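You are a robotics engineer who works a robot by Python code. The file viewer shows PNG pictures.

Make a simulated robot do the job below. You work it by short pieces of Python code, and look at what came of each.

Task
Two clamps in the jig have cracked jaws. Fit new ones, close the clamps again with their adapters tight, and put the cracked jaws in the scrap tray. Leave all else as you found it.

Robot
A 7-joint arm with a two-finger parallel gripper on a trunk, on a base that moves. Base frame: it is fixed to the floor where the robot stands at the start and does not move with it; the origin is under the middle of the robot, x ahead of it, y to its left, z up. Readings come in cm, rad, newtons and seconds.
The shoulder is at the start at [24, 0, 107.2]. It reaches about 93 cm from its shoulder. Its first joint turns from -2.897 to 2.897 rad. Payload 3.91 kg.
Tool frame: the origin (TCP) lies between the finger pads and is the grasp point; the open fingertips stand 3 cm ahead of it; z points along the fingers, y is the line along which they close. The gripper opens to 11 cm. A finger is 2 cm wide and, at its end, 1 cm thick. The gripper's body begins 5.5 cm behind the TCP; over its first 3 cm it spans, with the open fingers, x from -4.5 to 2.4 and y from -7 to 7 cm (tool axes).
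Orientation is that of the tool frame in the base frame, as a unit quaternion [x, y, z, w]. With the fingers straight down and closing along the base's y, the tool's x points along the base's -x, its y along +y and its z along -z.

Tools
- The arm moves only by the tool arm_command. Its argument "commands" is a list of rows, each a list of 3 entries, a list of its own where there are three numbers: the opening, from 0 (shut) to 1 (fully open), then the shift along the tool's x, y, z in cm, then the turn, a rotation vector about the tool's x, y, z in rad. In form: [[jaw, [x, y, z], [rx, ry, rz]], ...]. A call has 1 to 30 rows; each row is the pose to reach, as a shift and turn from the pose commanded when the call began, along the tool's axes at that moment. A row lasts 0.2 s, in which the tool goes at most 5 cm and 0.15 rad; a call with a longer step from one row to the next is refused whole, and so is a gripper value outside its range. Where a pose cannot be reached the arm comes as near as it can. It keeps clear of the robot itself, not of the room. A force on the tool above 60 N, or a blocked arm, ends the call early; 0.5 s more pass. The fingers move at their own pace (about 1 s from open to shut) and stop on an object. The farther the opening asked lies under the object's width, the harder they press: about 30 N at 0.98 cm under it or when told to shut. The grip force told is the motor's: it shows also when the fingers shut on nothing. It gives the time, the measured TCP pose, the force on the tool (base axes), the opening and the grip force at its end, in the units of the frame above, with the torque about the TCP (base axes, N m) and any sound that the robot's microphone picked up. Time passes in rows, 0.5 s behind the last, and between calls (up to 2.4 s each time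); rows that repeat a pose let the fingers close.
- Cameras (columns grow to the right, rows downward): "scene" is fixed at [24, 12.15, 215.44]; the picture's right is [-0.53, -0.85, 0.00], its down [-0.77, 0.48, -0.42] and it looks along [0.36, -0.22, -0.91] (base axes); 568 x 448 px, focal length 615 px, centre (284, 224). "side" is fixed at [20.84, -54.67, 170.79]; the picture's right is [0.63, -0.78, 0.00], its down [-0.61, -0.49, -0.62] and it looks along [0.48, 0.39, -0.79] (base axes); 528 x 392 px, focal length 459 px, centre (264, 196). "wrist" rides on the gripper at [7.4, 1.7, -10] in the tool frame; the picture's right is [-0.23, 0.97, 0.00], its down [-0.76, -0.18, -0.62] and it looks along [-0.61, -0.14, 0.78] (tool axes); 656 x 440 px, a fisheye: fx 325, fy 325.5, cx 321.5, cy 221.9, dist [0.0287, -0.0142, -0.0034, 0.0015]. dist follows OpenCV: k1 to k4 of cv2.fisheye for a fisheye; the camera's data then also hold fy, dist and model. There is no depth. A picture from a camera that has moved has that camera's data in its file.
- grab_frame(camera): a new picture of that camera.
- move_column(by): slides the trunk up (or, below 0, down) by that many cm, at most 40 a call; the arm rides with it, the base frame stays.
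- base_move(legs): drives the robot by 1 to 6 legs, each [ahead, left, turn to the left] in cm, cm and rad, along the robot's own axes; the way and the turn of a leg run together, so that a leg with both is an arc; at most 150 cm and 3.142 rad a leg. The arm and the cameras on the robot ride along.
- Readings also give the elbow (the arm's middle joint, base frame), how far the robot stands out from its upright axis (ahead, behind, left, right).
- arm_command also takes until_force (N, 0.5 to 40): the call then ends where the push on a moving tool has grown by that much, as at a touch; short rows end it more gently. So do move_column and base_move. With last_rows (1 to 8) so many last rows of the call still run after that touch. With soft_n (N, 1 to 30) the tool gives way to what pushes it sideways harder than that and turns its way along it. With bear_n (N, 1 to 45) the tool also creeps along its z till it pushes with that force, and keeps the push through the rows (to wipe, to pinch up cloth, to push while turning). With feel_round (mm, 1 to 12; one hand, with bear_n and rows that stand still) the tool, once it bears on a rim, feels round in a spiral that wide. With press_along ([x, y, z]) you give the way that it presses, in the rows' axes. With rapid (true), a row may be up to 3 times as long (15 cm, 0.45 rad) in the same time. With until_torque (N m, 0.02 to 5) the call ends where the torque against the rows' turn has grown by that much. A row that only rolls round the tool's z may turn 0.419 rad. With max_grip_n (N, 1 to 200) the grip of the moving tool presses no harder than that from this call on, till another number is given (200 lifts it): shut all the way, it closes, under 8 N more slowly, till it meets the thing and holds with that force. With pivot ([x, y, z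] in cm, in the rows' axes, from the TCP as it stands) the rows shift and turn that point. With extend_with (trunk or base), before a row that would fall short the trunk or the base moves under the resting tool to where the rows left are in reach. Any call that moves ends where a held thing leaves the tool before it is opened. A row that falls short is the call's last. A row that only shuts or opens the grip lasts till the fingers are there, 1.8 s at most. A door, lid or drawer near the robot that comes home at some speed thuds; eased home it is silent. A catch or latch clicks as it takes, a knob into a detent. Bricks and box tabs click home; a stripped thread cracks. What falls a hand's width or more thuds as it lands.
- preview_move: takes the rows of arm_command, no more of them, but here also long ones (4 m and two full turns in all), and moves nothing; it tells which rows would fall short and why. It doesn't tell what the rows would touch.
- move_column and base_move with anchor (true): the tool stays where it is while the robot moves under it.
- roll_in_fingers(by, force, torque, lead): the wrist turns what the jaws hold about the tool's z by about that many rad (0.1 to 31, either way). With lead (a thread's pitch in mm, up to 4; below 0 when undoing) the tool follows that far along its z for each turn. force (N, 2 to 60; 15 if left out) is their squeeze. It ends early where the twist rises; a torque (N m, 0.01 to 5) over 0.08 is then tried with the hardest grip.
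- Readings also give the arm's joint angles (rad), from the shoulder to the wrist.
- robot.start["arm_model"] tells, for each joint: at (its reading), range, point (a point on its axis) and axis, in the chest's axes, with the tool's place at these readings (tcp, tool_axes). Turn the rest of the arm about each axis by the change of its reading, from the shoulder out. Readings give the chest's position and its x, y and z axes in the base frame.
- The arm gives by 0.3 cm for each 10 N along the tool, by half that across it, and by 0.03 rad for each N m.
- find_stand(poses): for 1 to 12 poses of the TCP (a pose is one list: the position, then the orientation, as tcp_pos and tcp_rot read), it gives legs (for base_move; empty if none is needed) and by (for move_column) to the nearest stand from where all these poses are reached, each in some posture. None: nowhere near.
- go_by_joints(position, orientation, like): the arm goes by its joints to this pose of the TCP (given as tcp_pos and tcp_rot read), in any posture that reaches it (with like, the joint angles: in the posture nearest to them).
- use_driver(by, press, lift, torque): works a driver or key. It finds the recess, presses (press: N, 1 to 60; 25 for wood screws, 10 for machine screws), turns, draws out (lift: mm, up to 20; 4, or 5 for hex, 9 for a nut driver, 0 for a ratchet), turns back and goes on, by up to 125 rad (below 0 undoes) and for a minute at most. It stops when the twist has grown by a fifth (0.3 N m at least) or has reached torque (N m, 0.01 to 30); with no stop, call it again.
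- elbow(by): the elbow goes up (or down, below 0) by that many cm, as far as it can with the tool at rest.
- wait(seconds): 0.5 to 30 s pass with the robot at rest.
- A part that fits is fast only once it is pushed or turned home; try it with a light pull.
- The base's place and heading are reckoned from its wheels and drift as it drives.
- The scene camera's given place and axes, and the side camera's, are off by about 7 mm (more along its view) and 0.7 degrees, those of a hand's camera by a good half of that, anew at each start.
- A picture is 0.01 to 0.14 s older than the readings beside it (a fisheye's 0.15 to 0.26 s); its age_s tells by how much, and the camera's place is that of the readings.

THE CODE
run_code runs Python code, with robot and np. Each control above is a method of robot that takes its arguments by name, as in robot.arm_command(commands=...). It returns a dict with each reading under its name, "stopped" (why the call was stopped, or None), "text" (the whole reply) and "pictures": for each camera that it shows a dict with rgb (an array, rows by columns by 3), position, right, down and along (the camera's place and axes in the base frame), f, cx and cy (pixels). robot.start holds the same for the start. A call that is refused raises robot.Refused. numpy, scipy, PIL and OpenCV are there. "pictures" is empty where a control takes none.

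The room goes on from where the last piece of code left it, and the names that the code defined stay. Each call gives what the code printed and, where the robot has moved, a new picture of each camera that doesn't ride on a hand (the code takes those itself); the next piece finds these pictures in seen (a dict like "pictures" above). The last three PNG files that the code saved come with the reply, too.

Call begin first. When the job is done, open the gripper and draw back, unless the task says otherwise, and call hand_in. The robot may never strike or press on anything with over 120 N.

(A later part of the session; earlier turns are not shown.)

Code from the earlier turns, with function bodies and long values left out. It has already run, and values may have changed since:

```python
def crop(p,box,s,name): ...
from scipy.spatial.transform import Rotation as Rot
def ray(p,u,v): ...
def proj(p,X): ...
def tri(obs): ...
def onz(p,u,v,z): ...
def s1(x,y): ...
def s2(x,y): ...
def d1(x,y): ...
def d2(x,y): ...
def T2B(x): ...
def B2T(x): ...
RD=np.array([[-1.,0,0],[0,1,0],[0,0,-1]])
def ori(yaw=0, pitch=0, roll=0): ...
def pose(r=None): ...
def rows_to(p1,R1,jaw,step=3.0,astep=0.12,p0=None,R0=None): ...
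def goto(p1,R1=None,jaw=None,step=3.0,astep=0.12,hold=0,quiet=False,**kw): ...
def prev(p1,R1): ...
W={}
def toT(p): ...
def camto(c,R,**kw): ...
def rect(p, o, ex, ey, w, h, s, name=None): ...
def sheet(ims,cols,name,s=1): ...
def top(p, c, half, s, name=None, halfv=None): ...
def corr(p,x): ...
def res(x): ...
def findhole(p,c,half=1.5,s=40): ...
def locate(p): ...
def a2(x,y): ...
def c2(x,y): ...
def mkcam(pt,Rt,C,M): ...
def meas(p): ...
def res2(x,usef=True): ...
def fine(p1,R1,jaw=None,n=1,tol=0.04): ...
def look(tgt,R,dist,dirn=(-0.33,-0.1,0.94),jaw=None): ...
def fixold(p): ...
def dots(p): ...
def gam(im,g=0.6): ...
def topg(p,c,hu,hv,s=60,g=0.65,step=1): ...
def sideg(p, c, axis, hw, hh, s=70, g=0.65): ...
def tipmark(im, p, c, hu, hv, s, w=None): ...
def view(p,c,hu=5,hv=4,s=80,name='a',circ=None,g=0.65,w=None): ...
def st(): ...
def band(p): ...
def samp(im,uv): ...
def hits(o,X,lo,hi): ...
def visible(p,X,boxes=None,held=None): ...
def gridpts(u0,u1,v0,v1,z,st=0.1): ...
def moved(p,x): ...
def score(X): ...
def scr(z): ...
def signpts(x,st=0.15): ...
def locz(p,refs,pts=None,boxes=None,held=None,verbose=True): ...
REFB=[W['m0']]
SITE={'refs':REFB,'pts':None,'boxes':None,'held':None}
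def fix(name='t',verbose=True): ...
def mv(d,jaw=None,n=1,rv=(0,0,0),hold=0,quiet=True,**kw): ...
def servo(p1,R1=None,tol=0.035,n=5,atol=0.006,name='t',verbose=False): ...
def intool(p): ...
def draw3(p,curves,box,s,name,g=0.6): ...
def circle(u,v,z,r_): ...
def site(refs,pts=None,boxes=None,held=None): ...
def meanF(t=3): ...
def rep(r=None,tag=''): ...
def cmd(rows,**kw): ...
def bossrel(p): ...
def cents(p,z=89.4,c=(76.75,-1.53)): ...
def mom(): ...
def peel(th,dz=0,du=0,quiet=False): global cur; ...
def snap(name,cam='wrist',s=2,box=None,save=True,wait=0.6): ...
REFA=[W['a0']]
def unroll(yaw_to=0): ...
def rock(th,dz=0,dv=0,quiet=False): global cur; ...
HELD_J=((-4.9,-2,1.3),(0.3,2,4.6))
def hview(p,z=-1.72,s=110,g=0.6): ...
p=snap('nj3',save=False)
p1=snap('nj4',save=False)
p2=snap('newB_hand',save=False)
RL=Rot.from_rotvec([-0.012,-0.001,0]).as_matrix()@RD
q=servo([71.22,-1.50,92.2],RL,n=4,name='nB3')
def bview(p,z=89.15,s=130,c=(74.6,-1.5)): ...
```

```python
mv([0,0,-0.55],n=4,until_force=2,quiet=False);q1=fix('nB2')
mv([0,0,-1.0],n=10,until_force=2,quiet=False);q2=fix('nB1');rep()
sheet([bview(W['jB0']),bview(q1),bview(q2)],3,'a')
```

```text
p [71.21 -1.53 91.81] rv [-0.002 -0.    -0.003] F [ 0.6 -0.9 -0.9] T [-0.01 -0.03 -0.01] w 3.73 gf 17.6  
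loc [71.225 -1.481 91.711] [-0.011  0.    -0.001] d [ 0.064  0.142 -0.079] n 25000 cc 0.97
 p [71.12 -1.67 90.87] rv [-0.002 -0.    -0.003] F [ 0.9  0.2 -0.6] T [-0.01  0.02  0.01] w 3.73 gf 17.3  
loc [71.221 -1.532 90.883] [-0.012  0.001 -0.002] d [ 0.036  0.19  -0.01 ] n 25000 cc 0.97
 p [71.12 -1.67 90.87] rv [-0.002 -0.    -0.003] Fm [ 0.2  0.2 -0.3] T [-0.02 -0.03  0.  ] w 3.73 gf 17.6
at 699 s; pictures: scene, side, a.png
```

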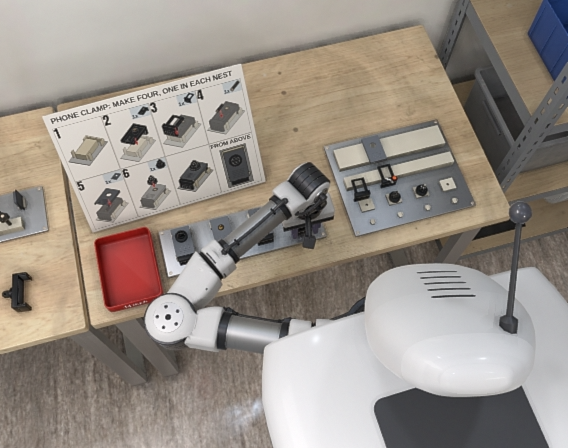

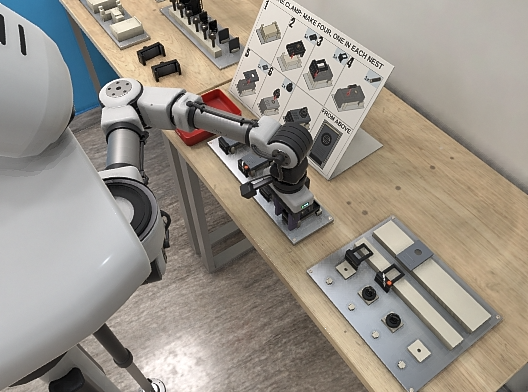

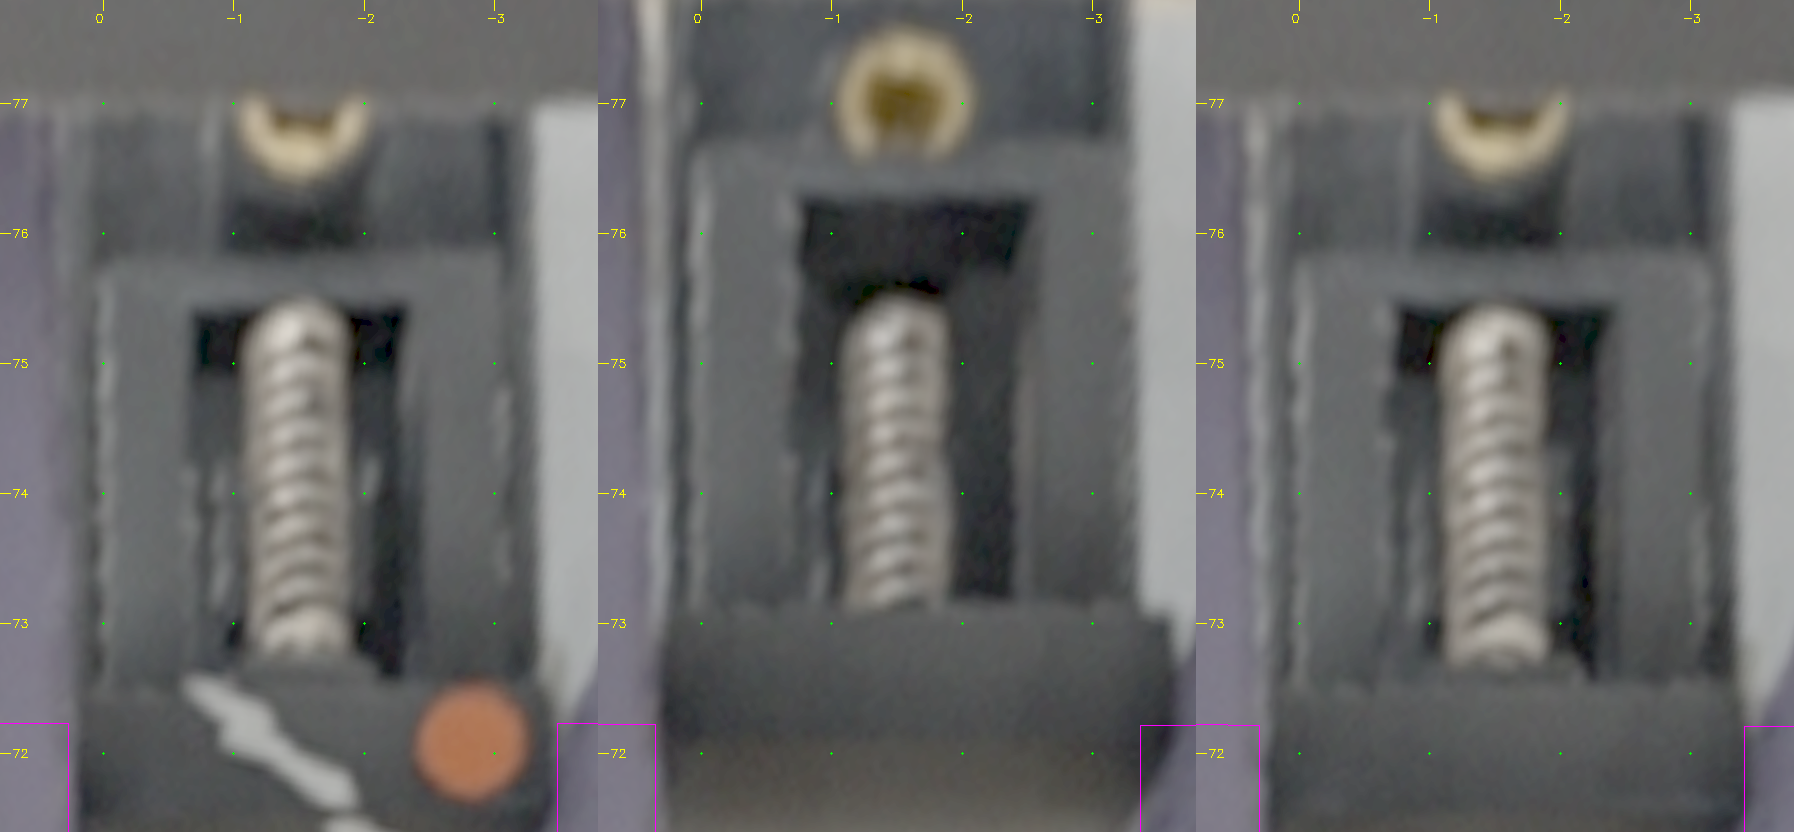

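```python
mv([0,0,-0.4],n=6,until_force=2,quiet=False);q=fix()
cmd([[0.44,[0,0,0],[0,0,0]]]*2);rep()
mv([0,0,3.5],n=4)
site(REFB)
goto([79.3,-3.1,94],ori(),jaw=0.7,quiet=True);mv([0,0,-0.3]);q1=fix('in3')
sheet([view(x,[75.3,-1.5,89.15],hu=4.5,hv=3,s=120,name=None,g=0.45) for x in(W['in1'],q1)],2,'a')
```

```text
p [71.14 -1.57 90.75] rv [-0.002 -0.    -0.003] F [-0.9  0.1  0.1] T [-0.02  0.02 -0.01] w 3.73 gf 17.0 STOP stopped in row 2: the force on the tool changed by as much a 
loc [71.213 -1.535 90.81 ] [-0.012  0.001 -0.002] d [0.039 0.011 0.066] n 25000 cc 0.97
 p [71.1  -1.63 90.88] rv [-0.002 -0.    -0.003] Fm [ 0.1  0.1 -0.1] T [ 0.03  0.02 -0.01] w 4.83 gf 0.1  
loc [79.376 -3.057 93.521] [ 0.     0.003 -0.004] d [-0.214  0.036  0.019] n 22200 cc 0.92
at 705 s; pictures: scene, side, a.png
```

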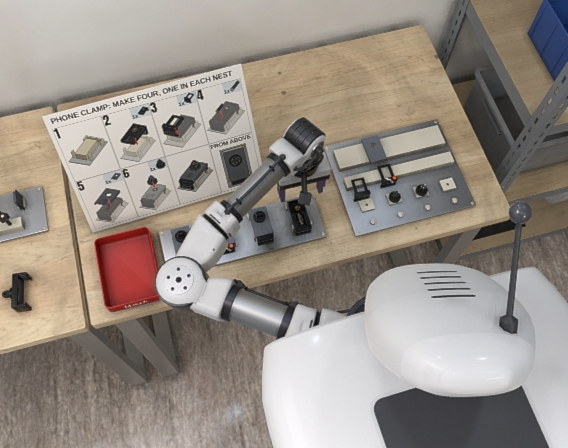

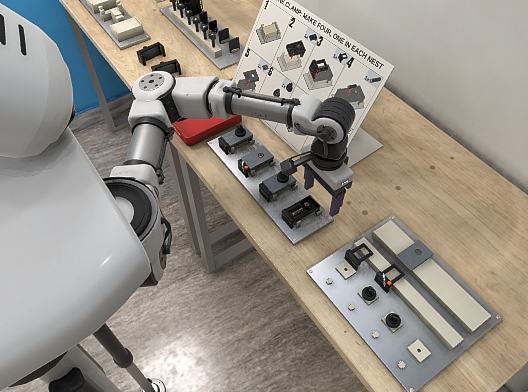

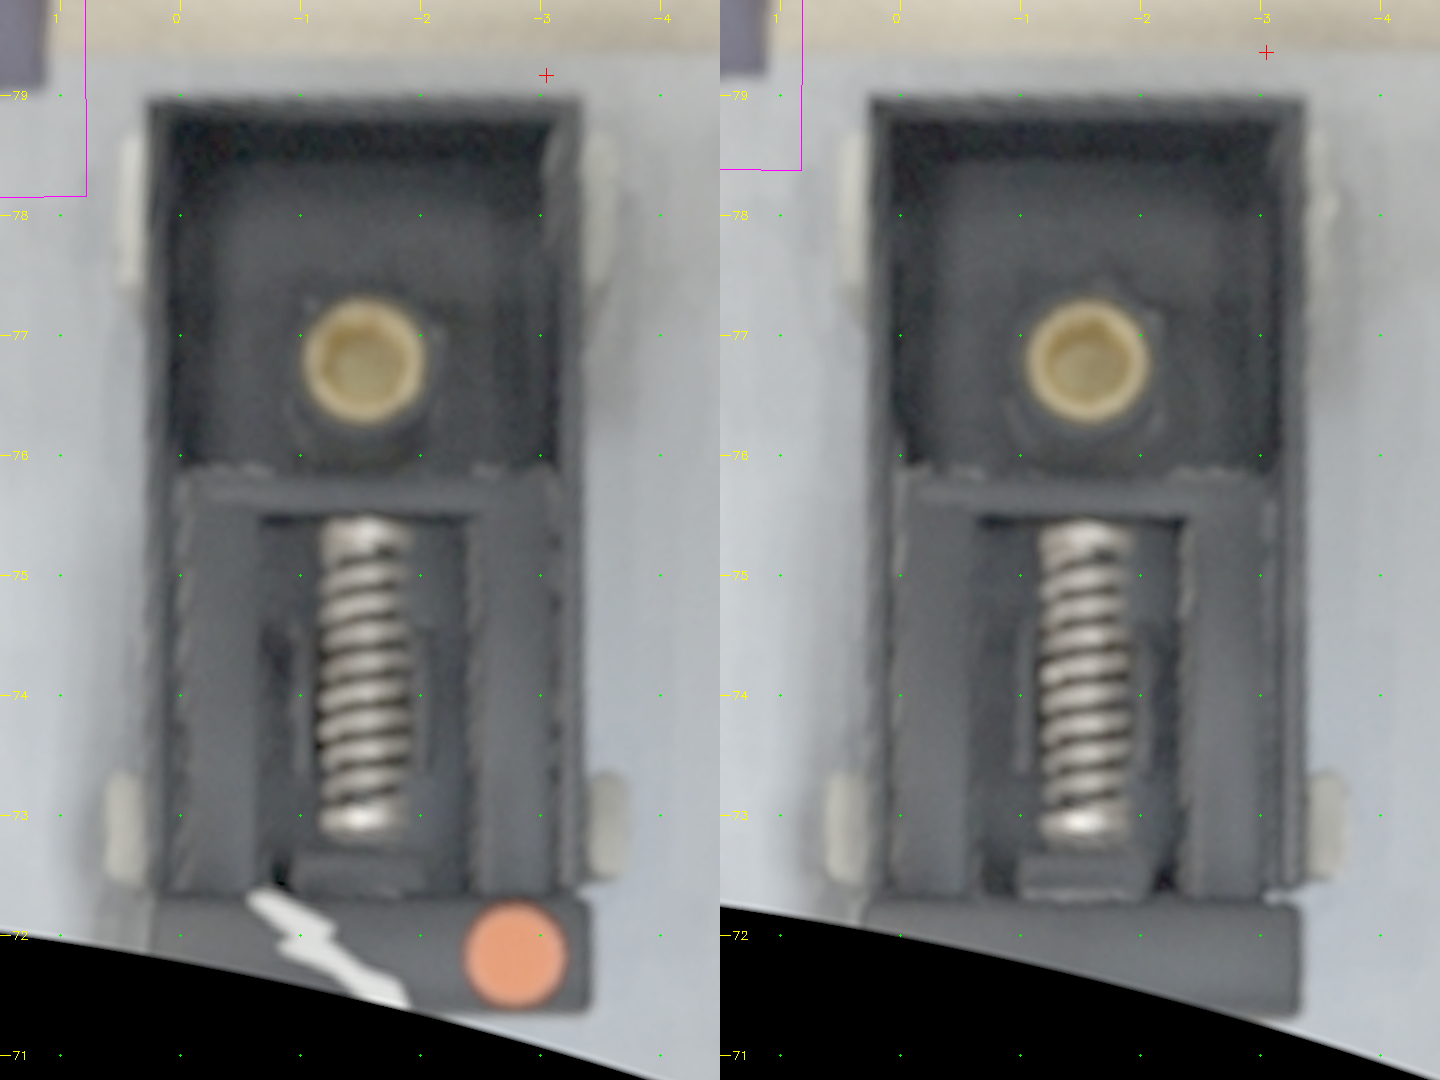

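```python
mv([0,0,4],n=2)
goto([76.35,16.34,97.5],ori(),jaw=0.48,quiet=True)
goto([76.35,16.34,94],ori(),quiet=True)
site(REFA)
q=servo([76.35,16.34,93.4],n=2,name='cA_above');print(cents(q,89.3,(76.78,16.34)))
mv([0,0,-1.75],n=5,until_force=4)
q=servo([76.35,16.35,91.6],n=4)
cmd([[0.0,[0,0,0],[0,0,0]]]*3,max_grip_n=200);rep()
HELD_CV2=((-3,-2.3,2),(4.2,2.3,3.4));SITE['held']=HELD_CV2
q0=fix('cA0')
PIV=np.array([76.35,16.34,88.05]);cur=q0['tool'][0].copy();nrock=0
for k in range(6):
    r=rock(0.02,dz=0.036);nrock+=1
    if 'heard' in r['text'] or np.linalg.norm(r['mean force'])>8 or abs(B2T(r['torque'])[0])>0.5:break
q1=fix('cA1')
sheet([draw3(x,[],(220,10,420,240),3.5,None) for x in(q0,q1)],2,'b')
```

```text
servo 2 [76.324 16.343 93.314] [-0.005 -0.001  0.001] cc 0.96
(array([76.773, 16.349]), array([-0.011,  0.02 ]), np.float64(0.7322656003002207))
servo 4 [76.37  16.389 91.593] [ 0.002 -0.002  0.   ] cc 0.89
 p [76.4  16.47 91.62] rv [ 0.008 -0.001  0.001] Fm [ 0.5 -0.3 -0. ] T [ 0.01 -0.03 -0.05] w 4.14 gf 30.2  
loc [76.458 16.393 91.61 ] [0.003 0.002 0.001] d [ 0.095  0.022 -0.048] n 23962 cc 0.90
 p [76.37 16.41 91.65] rv [ 0.025 -0.004  0.001] Fm [ 3.1 -0.8  0.6] T [-0.09 -0.1   0.01] w 4.14 gf 30.2  
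 p [76.34 16.12 91.63] rv [ 0.045 -0.001  0.001] Fm [ 3.2 -0.4  0.4] T [-0.04 -0.17  0.07] w 4.14 gf 29.7  
 p [76.33 16.15 91.65] rv [ 0.063 -0.001 -0.001] Fm [ 3.  -0.4  0.7] T [-0.04 -0.16  0.05] w 4.14 gf 29.6  
 p [76.38 16.05 91.8 ] rv [ 0.083 -0.004 -0.001] Fm [ 4.7 -0.7  0.2] T [-0.08 -0.19 -0.05] w 4.14 gf 29.1  
  >> ['heard: pop'] 726.1
 p [76.34 16.04 91.82] rv [ 0.11  -0.004  0.003] Fm [ 2.9 -0.   0.8] T [-0.   -0.09 -0.02] w 4.14 gf 29.1  ['heard: pop']
loc [76.353 15.992 91.765] [ 0.105 -0.003  0.003] d [ 0.108 -0.028 -0.004] n 19393 cc 0.88
at 727 s; pictures: scene, side, b.png
```

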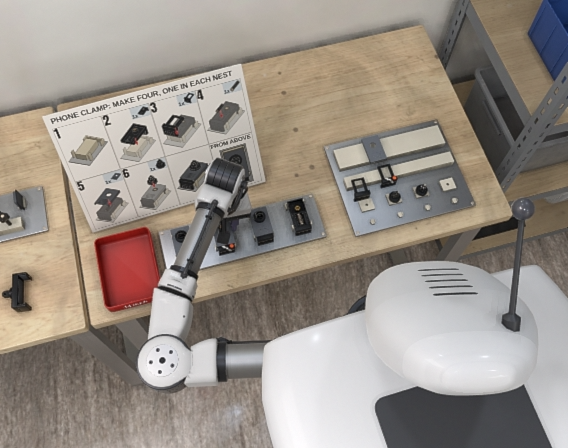

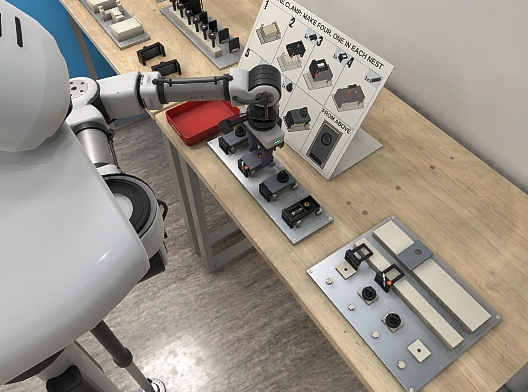

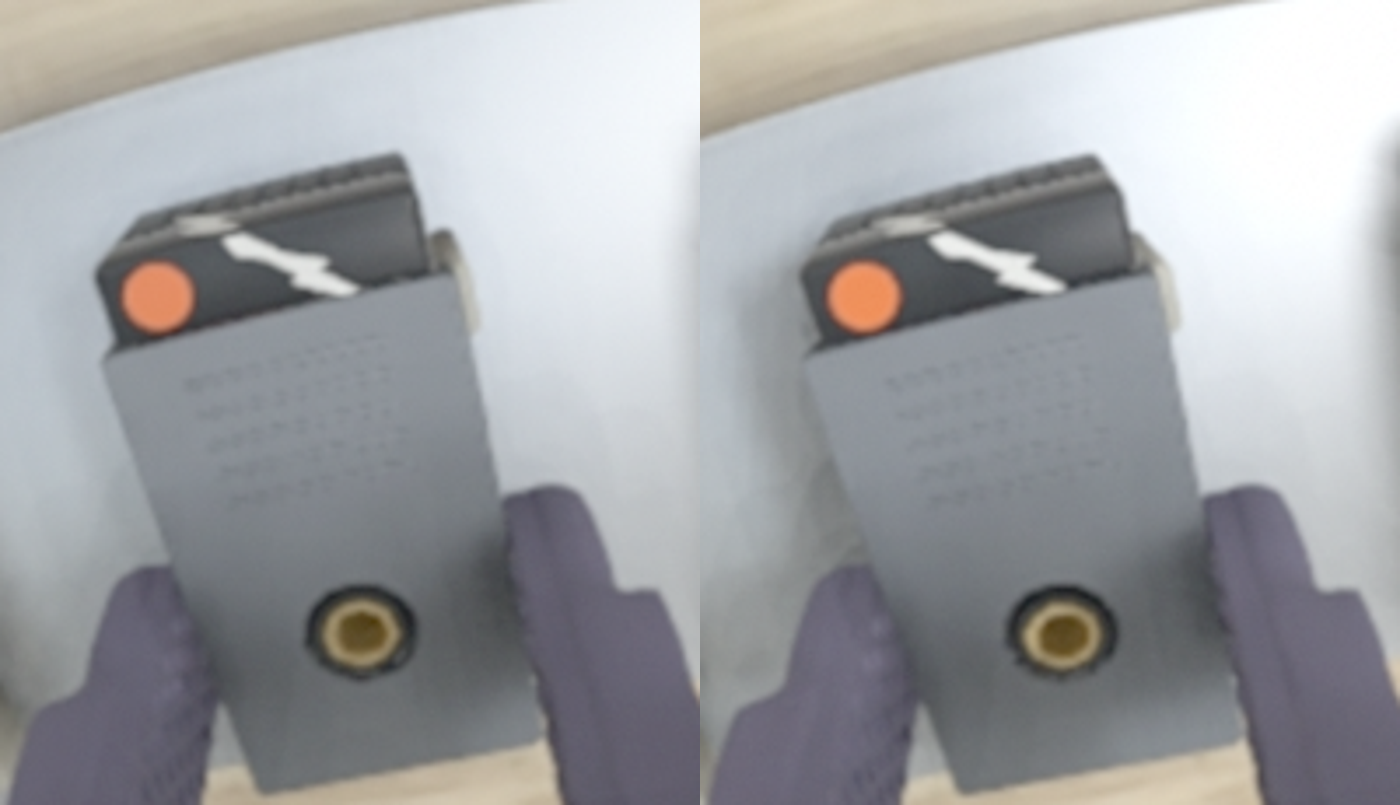

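```python
mv([0.07,0,0.05],hold=3,quiet=False)
rock(-0.03,dz=0.18);q=fix('cA1')
rock(-0.04,dz=0.2);rock(-0.035,dz=0.2)
q1=fix('cA2')
sheet([draw3(x,[],(220,10,420,240),3.5,None) for x in(q,q1)],2,'b')
```

```text
p [76.25 16.   91.87] rv [0.109 0.    0.003] Fm [ 0.5  0.  -0.5] T [-0.01 -0.02  0.  ] w 4.14 gf 29.4  
 p [76.27 16.03 92.11] rv [ 0.077 -0.001  0.005] Fm [-0.1  0.1 -0. ] T [ 0.   -0.01  0.01] w 4.14 gf 29.7  
loc [76.38  16.119 92.02 ] [ 0.071 -0.     0.003] d [ 0.078  0.051 -0.095] n 21817 cc 0.89
 p [76.31 16.21 92.17] rv [0.04  0.002 0.003] Fm [-0.  -0.2 -0.2] T [ 0.    0.05 -0.02] w 4.14 gf 29.7  
 p [76.29 16.3  92.45] rv [0.003 0.005 0.001] Fm [-0.3  0.1 -0.5] T [0.01 0.02 0.  ] w 4.14 gf 30.2  
loc [76.377 16.404 92.36 ] [-0.002  0.005  0.003] d [ 0.065  0.116 -0.048] n 25000 cc 0.94
at 733 s; pictures: scene, side, b.png
```

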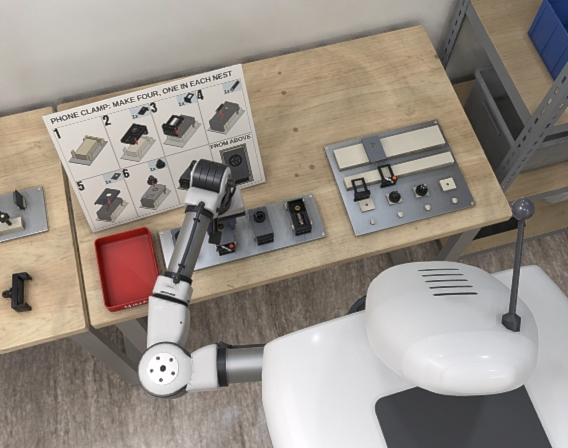

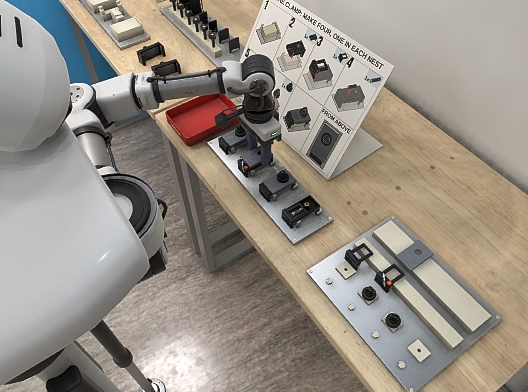

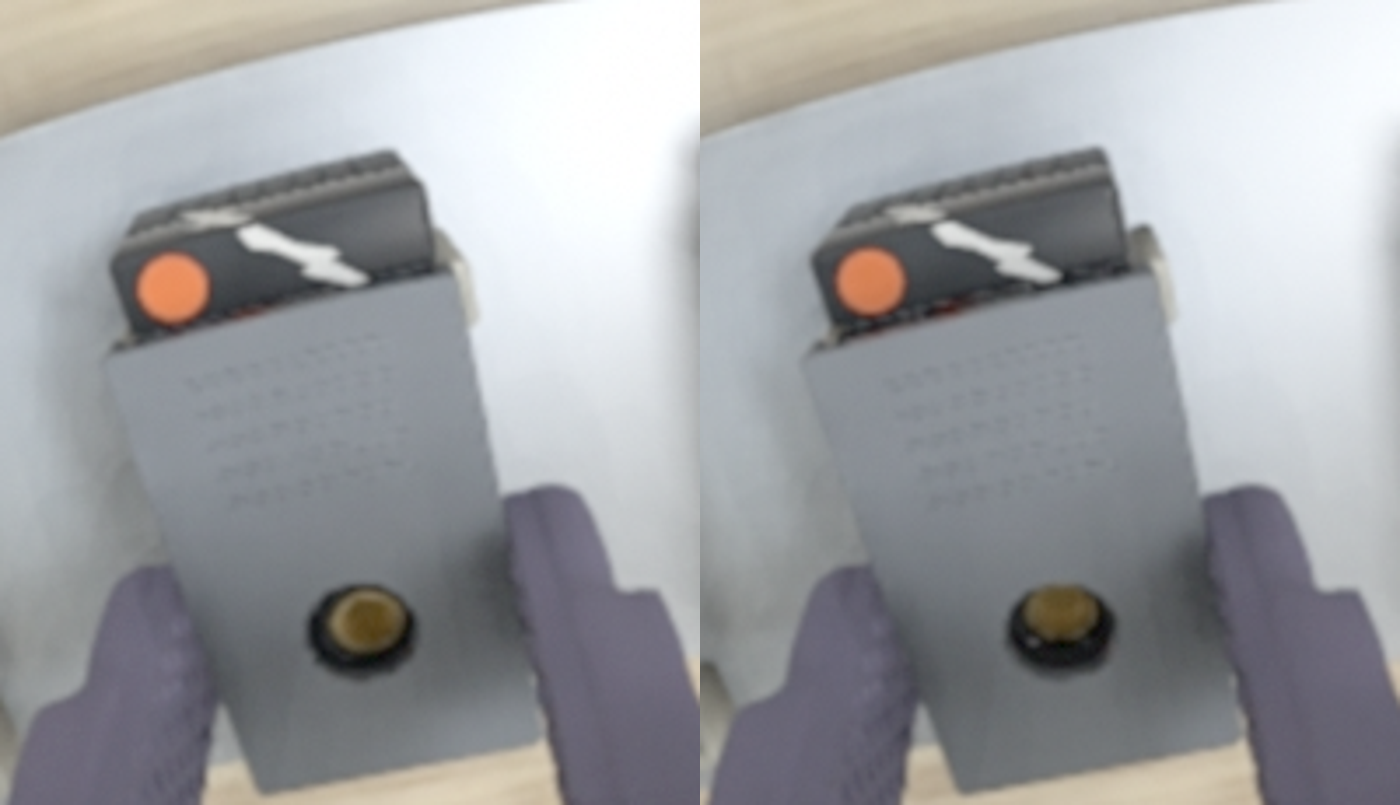

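```python
mv([0,0,1.2],n=6,until_force=3,max_grip_n=15,quiet=False);q2=fix('cA3')
mv([0,0,4.5],n=3)
goto([78,-5,98],ori(),quiet=True)
goto([88.4,-32.5,97],ori(),quiet=True)
goto([88.4,-32.5,92],ori(),step=2,quiet=True)
fine([88.4,-32.5,91.4],ori())
mv([0,0,-1.5],n=12,until_force=2.5,quiet=False)
p=snap('cvA_put',save=False);print(p['tool'][0])
cmd([[0.48,[0,0,0],[0,0,0]]]*2);rep()
p=snap('cvA_open',save=False)
mv([0,0,3],n=2);snap('cvA_up',save=False);mv([0,0,4],n=2)
goto([78,-5,98],ori(),jaw=0.7,quiet=True)
goto([79.3,14.8,97.5],ori(),quiet=True)
site(REFA)
goto([79.3,14.8,93.6],ori(),quiet=True);q1=fix('inA1')
sheet([view(W['cvA_up'],[87.5,-32.5,88.4],hu=4.5,hv=3,s=120,name=None),view(q1,[75.3,16.4,89.05],hu=4.5,hv=3,s=120,name=None,g=0.45)],2,'a')
```

```text
p [76.24 16.3  93.64] rv [0.003 0.005 0.001] F [-0.1 -0.  -0.6] T [-0.02 -0.02  0.  ] w 4.18 gf 15.8  
loc [76.341 16.427 93.585] [0.    0.004 0.004] d [ 0.161  0.05  -0.063] n 25000 cc 0.97
 p [ 88.34 -32.61  90.81] rv [ 0.004 -0.001  0.003] F [ 0.5 -0.3 -0.3] T [-0.02  0.   -0.02] w 4.18 gf 16.3 STOP stopped in row 8: the force on the tool changed by as much a 
[ 88.385 -32.525  90.811]
 p [ 88.34 -32.61  90.81] rv [ 0.004 -0.001  0.003] Fm [-0.  -0.1 -0. ] T [ 0.02 -0.01 -0.05] w 5.28 gf 0.1  
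loc [79.48  14.697 93.796] [ 0.004  0.007 -0.001] d [0.09  0.076 0.106] n 25000 cc 0.87
at 755 s; pictures: scene, side, a.png
```

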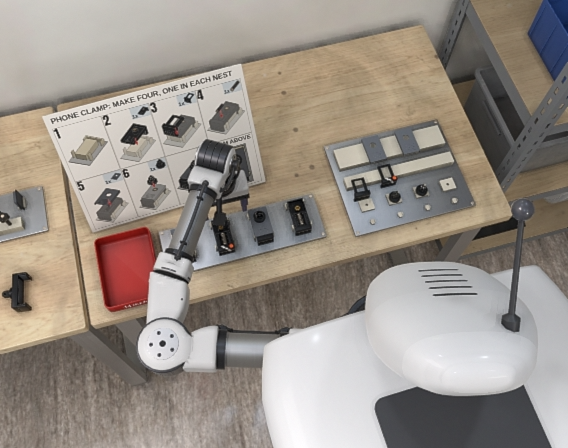

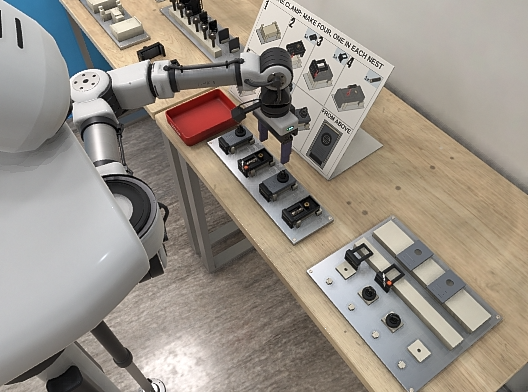

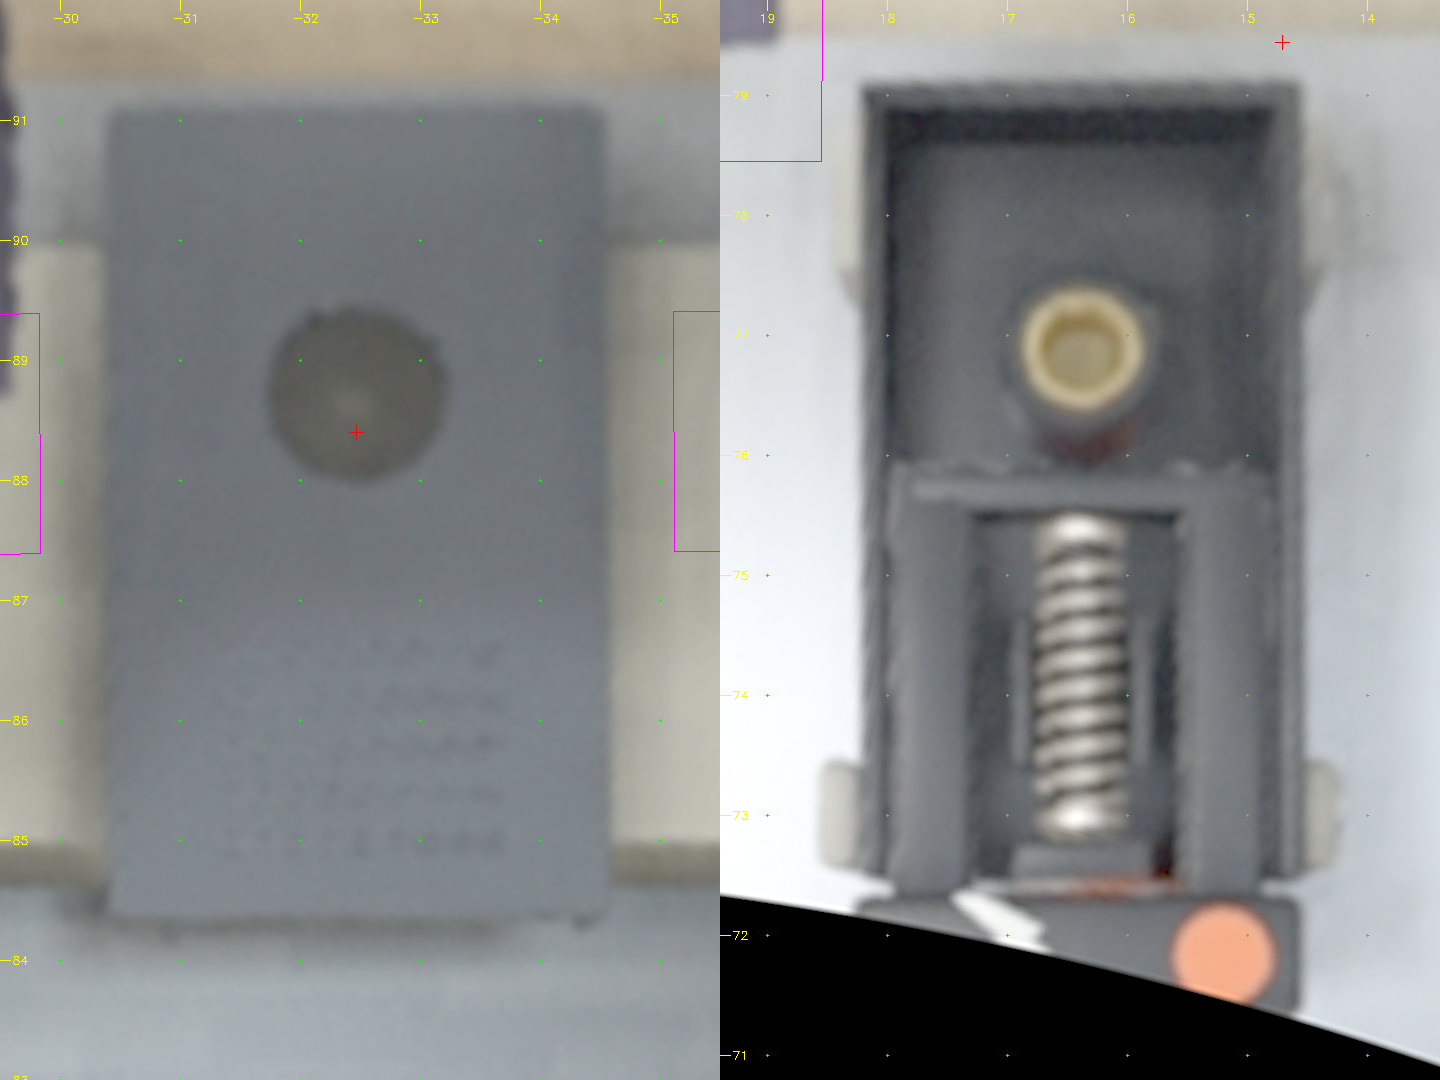

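```python
goto([71.15,16.42,94],ori(),jaw=0.45,quiet=True)
fine([71.15,16.42,93.2],ori())
mv([0,0,-2.3],n=8,until_force=2.5)
p=snap('jA_pre',save=False);print(p['tool'][0],Rot.from_matrix(p['tool'][1]@RD.T).as_rotvec())
sheet([hview(W['jB0']),hview(p)],2,'a')
```

```text
[71.248 16.432 91.075] [-0.005  0.     0.001]
at 760 s; pictures: scene, side, a.png
```

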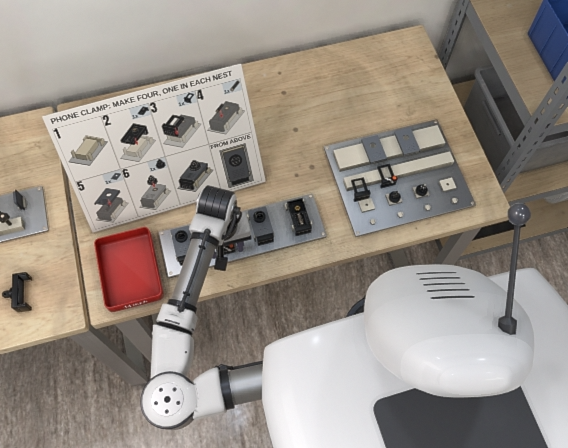

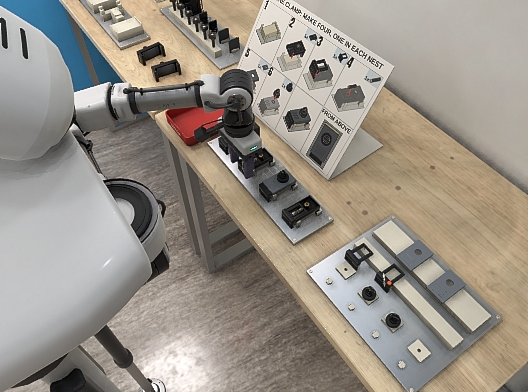

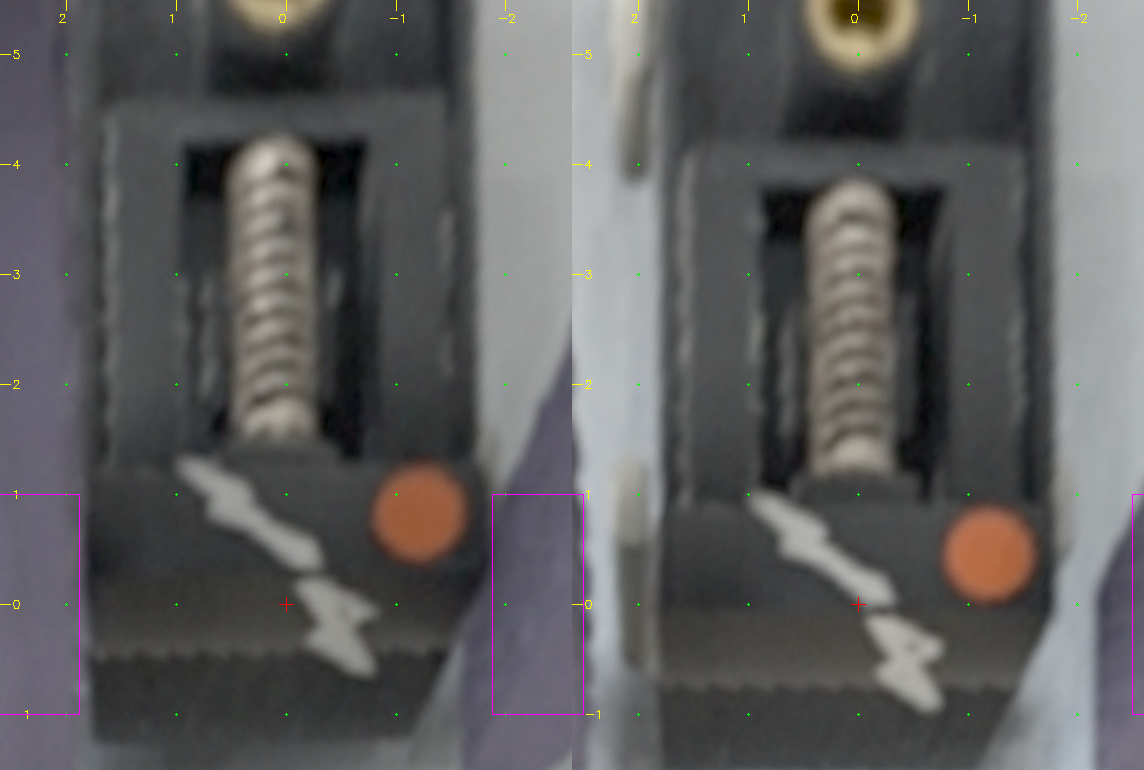

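```python
site([W['jA_pre']])
q=servo([71.09,16.42,90.84],ori(),n=4,atol=0.008)
cmd([[0.0,[0,0,0],[0,0,0]]]*3,max_grip_n=15);rep()
SITE['held']=HELD_J
qa=fix('jA0')
mv([0.04,0,0.3],n=4,until_force=2,quiet=False);qb=fix('jA1')
mv([0,0,0.45],n=4,until_force=2,quiet=False);qc=fix('jA2')
sheet([hview(x,g=0.5) for x in(qa,qb,qc)],3,'a')
```

```text
servo 4 [71.114 16.474 90.767] [-0.005  0.002  0.001] cc 0.99
 p [71.   16.45 90.61] rv [-0.006  0.001  0.001] Fm [-0.1 -0.   0.2] T [-0.01 -0.01  0.  ] w 3.75 gf 14.5  
loc [71.116 16.475 90.768] [-0.005  0.002  0.001] d [0.148 0.058 0.049] n 19329 cc 0.99
 p [71.08 16.29 91.18] rv [-0.004 -0.001  0.001] F [ 0.1 -0.3  0.4] T [ 0.01  0.02 -0.01] w 3.75 gf 14.6  
loc [71.09  16.382 91.105] [-0.005  0.001  0.001] d [-0.04   0.168 -0.011] n 19389 cc 0.99
 p [71.1  16.36 91.6 ] rv [-0.006  0.001  0.001] F [-0.  -0.6  0.2] T [-0.01 -0.01  0.04] w 3.75 gf 14.6  
loc [71.125 16.362 91.634] [-0.005 -0.003  0.001] d [-0.002  0.051  0.031] n 19389 cc 0.99
at 771 s; pictures: scene, side, a.png
```

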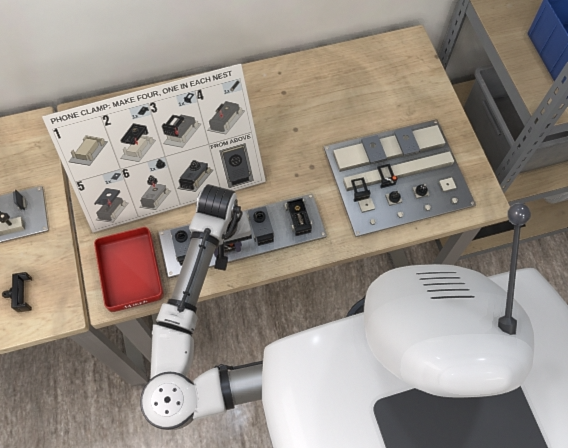

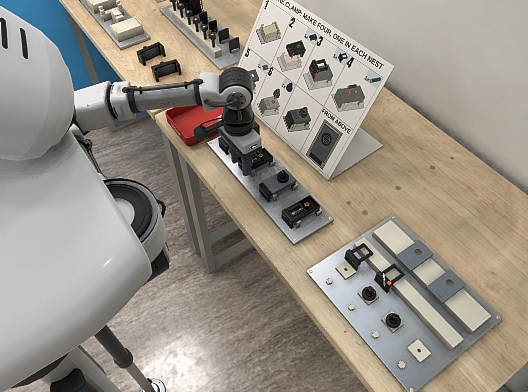

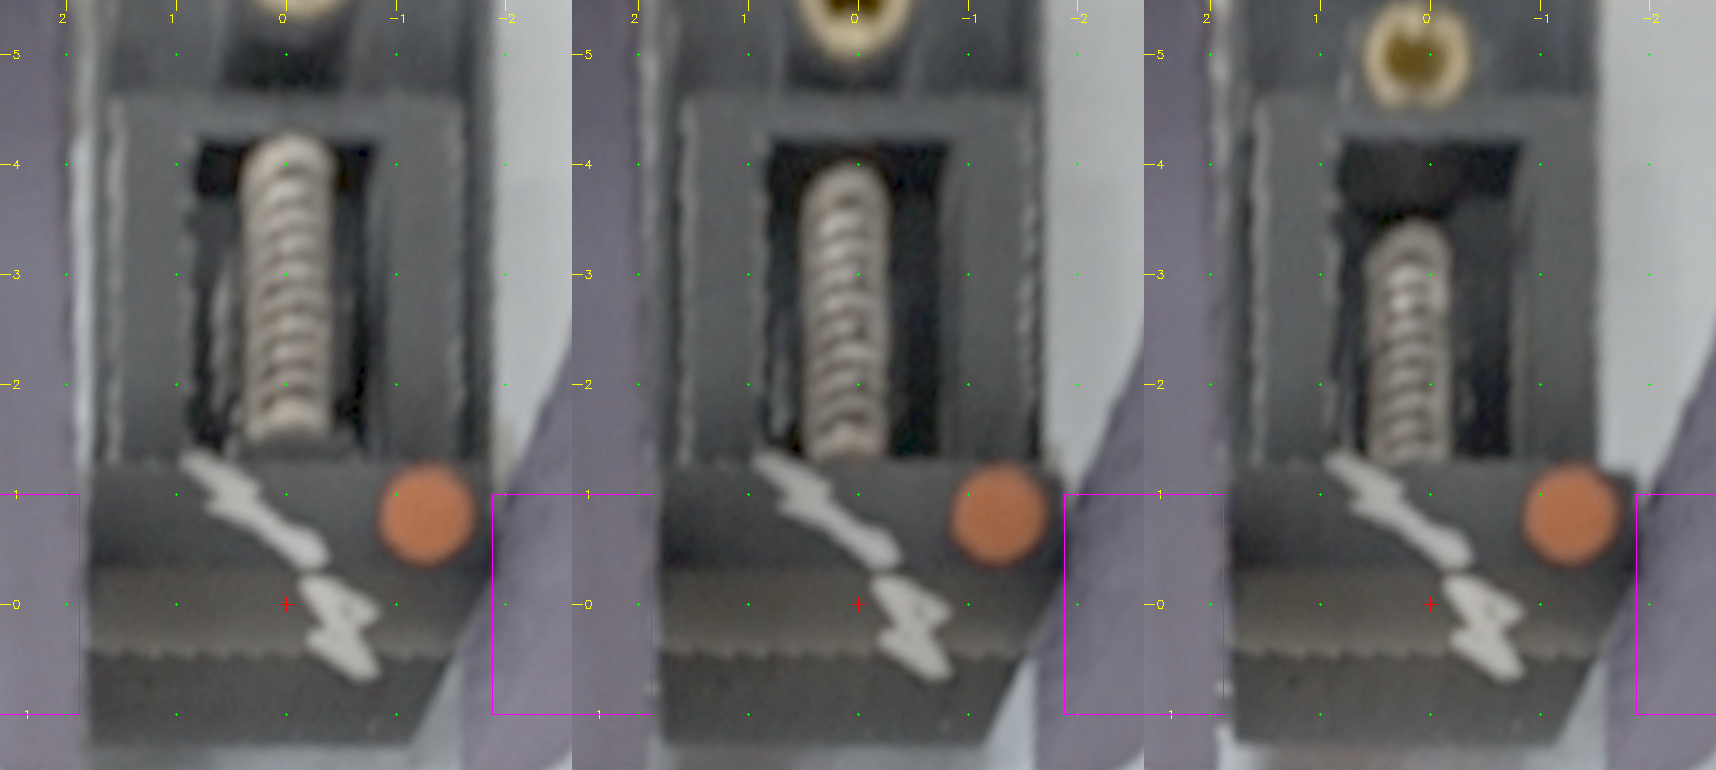

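```python
mv([0,0.05,0.6],n=4,until_force=2,quiet=False);qd=fix('jA3')
mv([-0.1,0,2.2],n=8,until_force=2,quiet=False);qe=fix('jA4')
mv([0,0,4],n=2)
goto([73,-15,98.5],ori(),quiet=True)
goto([77.8,-38.3,97.5],ori(),quiet=True)
goto([77.8,-38.3,93],ori(),quiet=True,step=2)
fine([77.8,-38.3,91.3],ori())
p=snap('oldA_hand',save=False);print(p['tool'][0])
mv([0,0,-1.4],n=12,until_force=2,quiet=False)
p=snap('oldA_put',save=False);print(p['tool'][0])
cmd([[0.44,[0,0,0],[0,0,0]]]*2);rep()
mv([0,0,5],n=3)
goto([78,-17.5,95.5],ori(),jaw=0.6,quiet=True);p1=snap('nk0',save=False)
goto([82.5,-19.2,94],ori(),quiet=True);p2=snap('nk1',save=False)
sheet([view(x,[78.5,-17.5,88.75],hu=4,hv=3,s=110,name=None) for x in(p1,p2)],2,'a')
```

```text
p [71.07 16.39 92.26] rv [-0.004  0.001  0.001] F [-0.8 -0.2 -0.6] T [-0.01 -0.    0.01] w 3.75 gf 14.8  
loc [71.114 16.441 92.228] [-0.004 -0.006  0.002] d [0.026 0.014 0.021] n 19389 cc 0.98
 p [71.02 16.31 94.27] rv [-0.004  0.001  0.001] F [ 0.5 -0.   0.6] T [-0.01  0.02  0.02] w 3.75 gf 14.4  
loc [70.965 16.472 94.327] [-0.004 -0.01   0.002] d [-0.042  0.142  0.048] n 19389 cc 0.95
[ 77.999 -38.239  91.3  ]
 p [ 77.86 -38.3   90.27] rv [-0.004 -0.001 -0.001] F [-0.8  1.1  0.8] T [0.02 0.01 0.03] w 3.75 gf 14.5 STOP stopped in row 11: the force on the tool changed by as much  
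[ 77.894 -38.317  90.298]
 p [ 77.86 -38.31  90.27] rv [-0.004 -0.001 -0.001] Fm [0.  0.2 0.1] T [-0.02 -0.01  0.02] w 4.86 gf 0.1
at 792 s; pictures: scene, side, a.png
```

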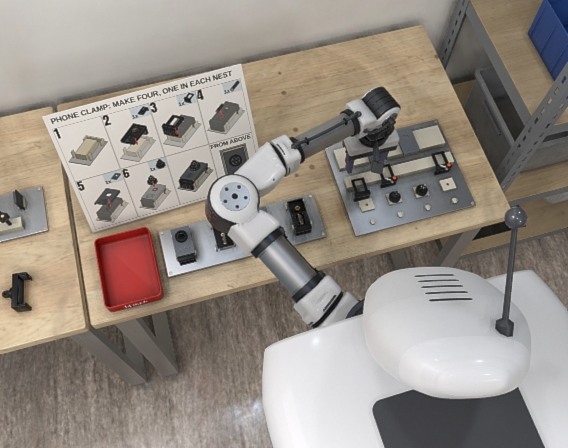

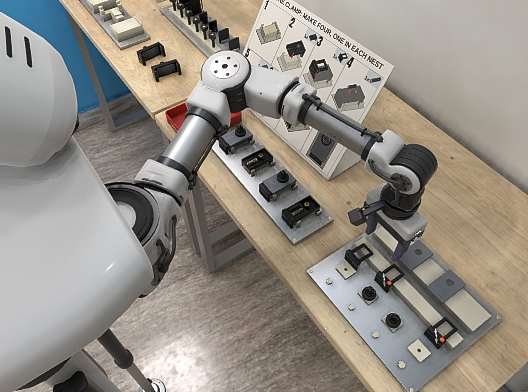

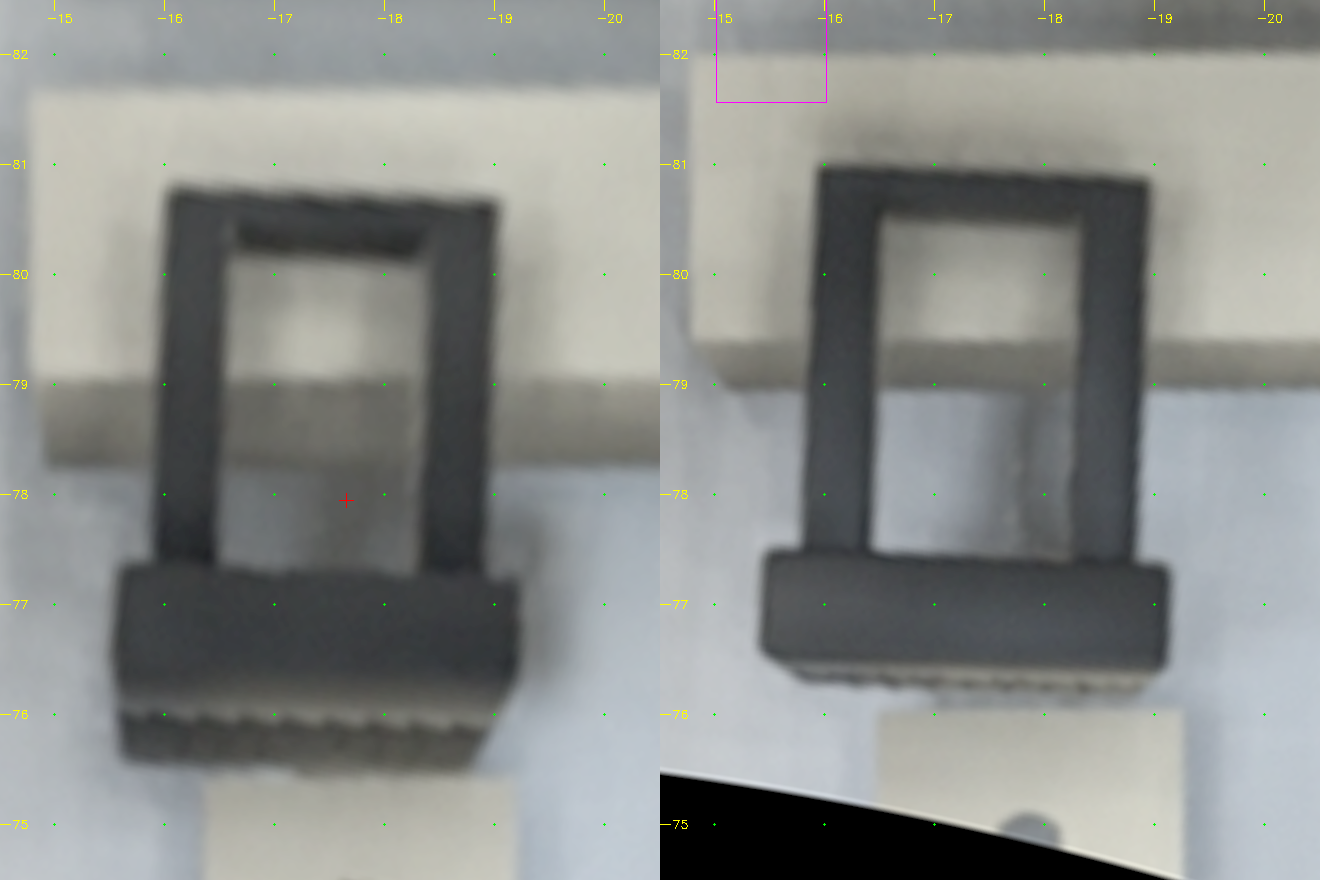

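```python
RN=ori(yaw=-0.037)
goto([76.13,-17.33,94],RN,jaw=0.45,quiet=True)
fine([76.13,-17.33,93],RN)
mv([0,0,-2.55],n=8,until_force=2.5)
p=snap('nk2',save=False);print(p['tool'][0],Rot.from_matrix(p['tool'][1]@RD.T).as_rotvec())
sheet([hview(W['oldA_hand']),hview(p)],2,'a')
```

```text
[ 76.135 -17.411  90.382] [-0.001 -0.004 -0.037]
at 798 s; pictures: scene, side, a.png
```

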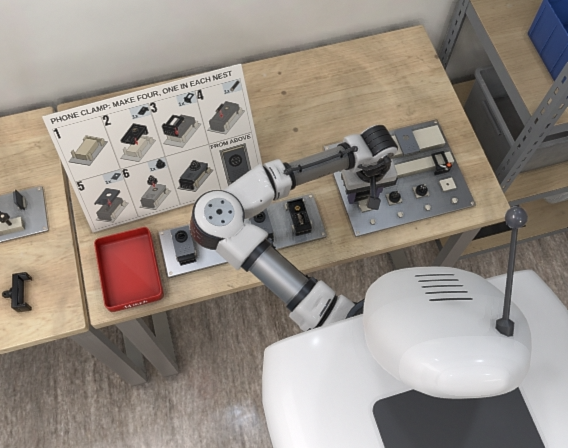

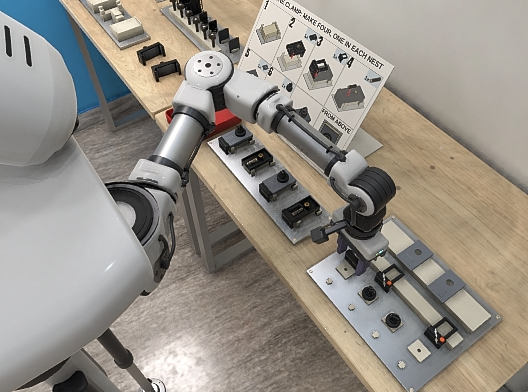

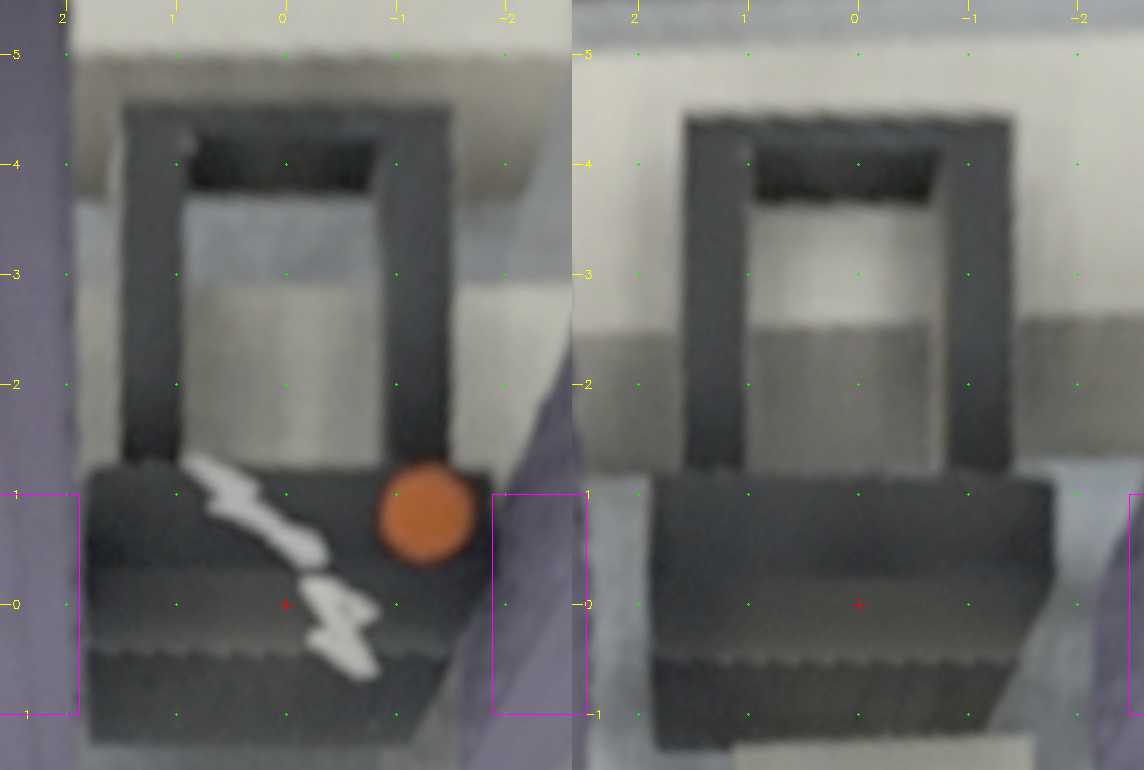

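```python
mv([-0.03,0.08,-0.05])
cmd([[0.0,[0,0,0],[0,0,0]]]*3,max_grip_n=20);rep()
p1=snap('nk3',save=False);print(p1['tool'][0],Rot.from_matrix(p1['tool'][1]@RD.T).as_rotvec())
mv([0,0,0.9],n=4,until_force=2.5,quiet=False)
p2=snap('newA_hand',save=False)
sheet([hview(W['oldA_hand']),hview(p1),hview(p2)],3,'a')
```

```text
p [ 76.13 -17.41  90.4 ] rv [-0.001 -0.006 -0.037] Fm [ 0.1 -0.1  0.1] T [0.01 0.02 0.03] w 3.73 gf 17.3  
[ 76.079 -17.434  90.382] [-0.001 -0.005 -0.037]
 p [ 76.05 -17.26  91.3 ] rv [-0.001 -0.006 -0.037] F [ 0.3 -0.1  0.3] T [ 0.01 -0.01 -0.01] w 3.73 gf 17.5
at 802 s; pictures: scene, side, a.png
```

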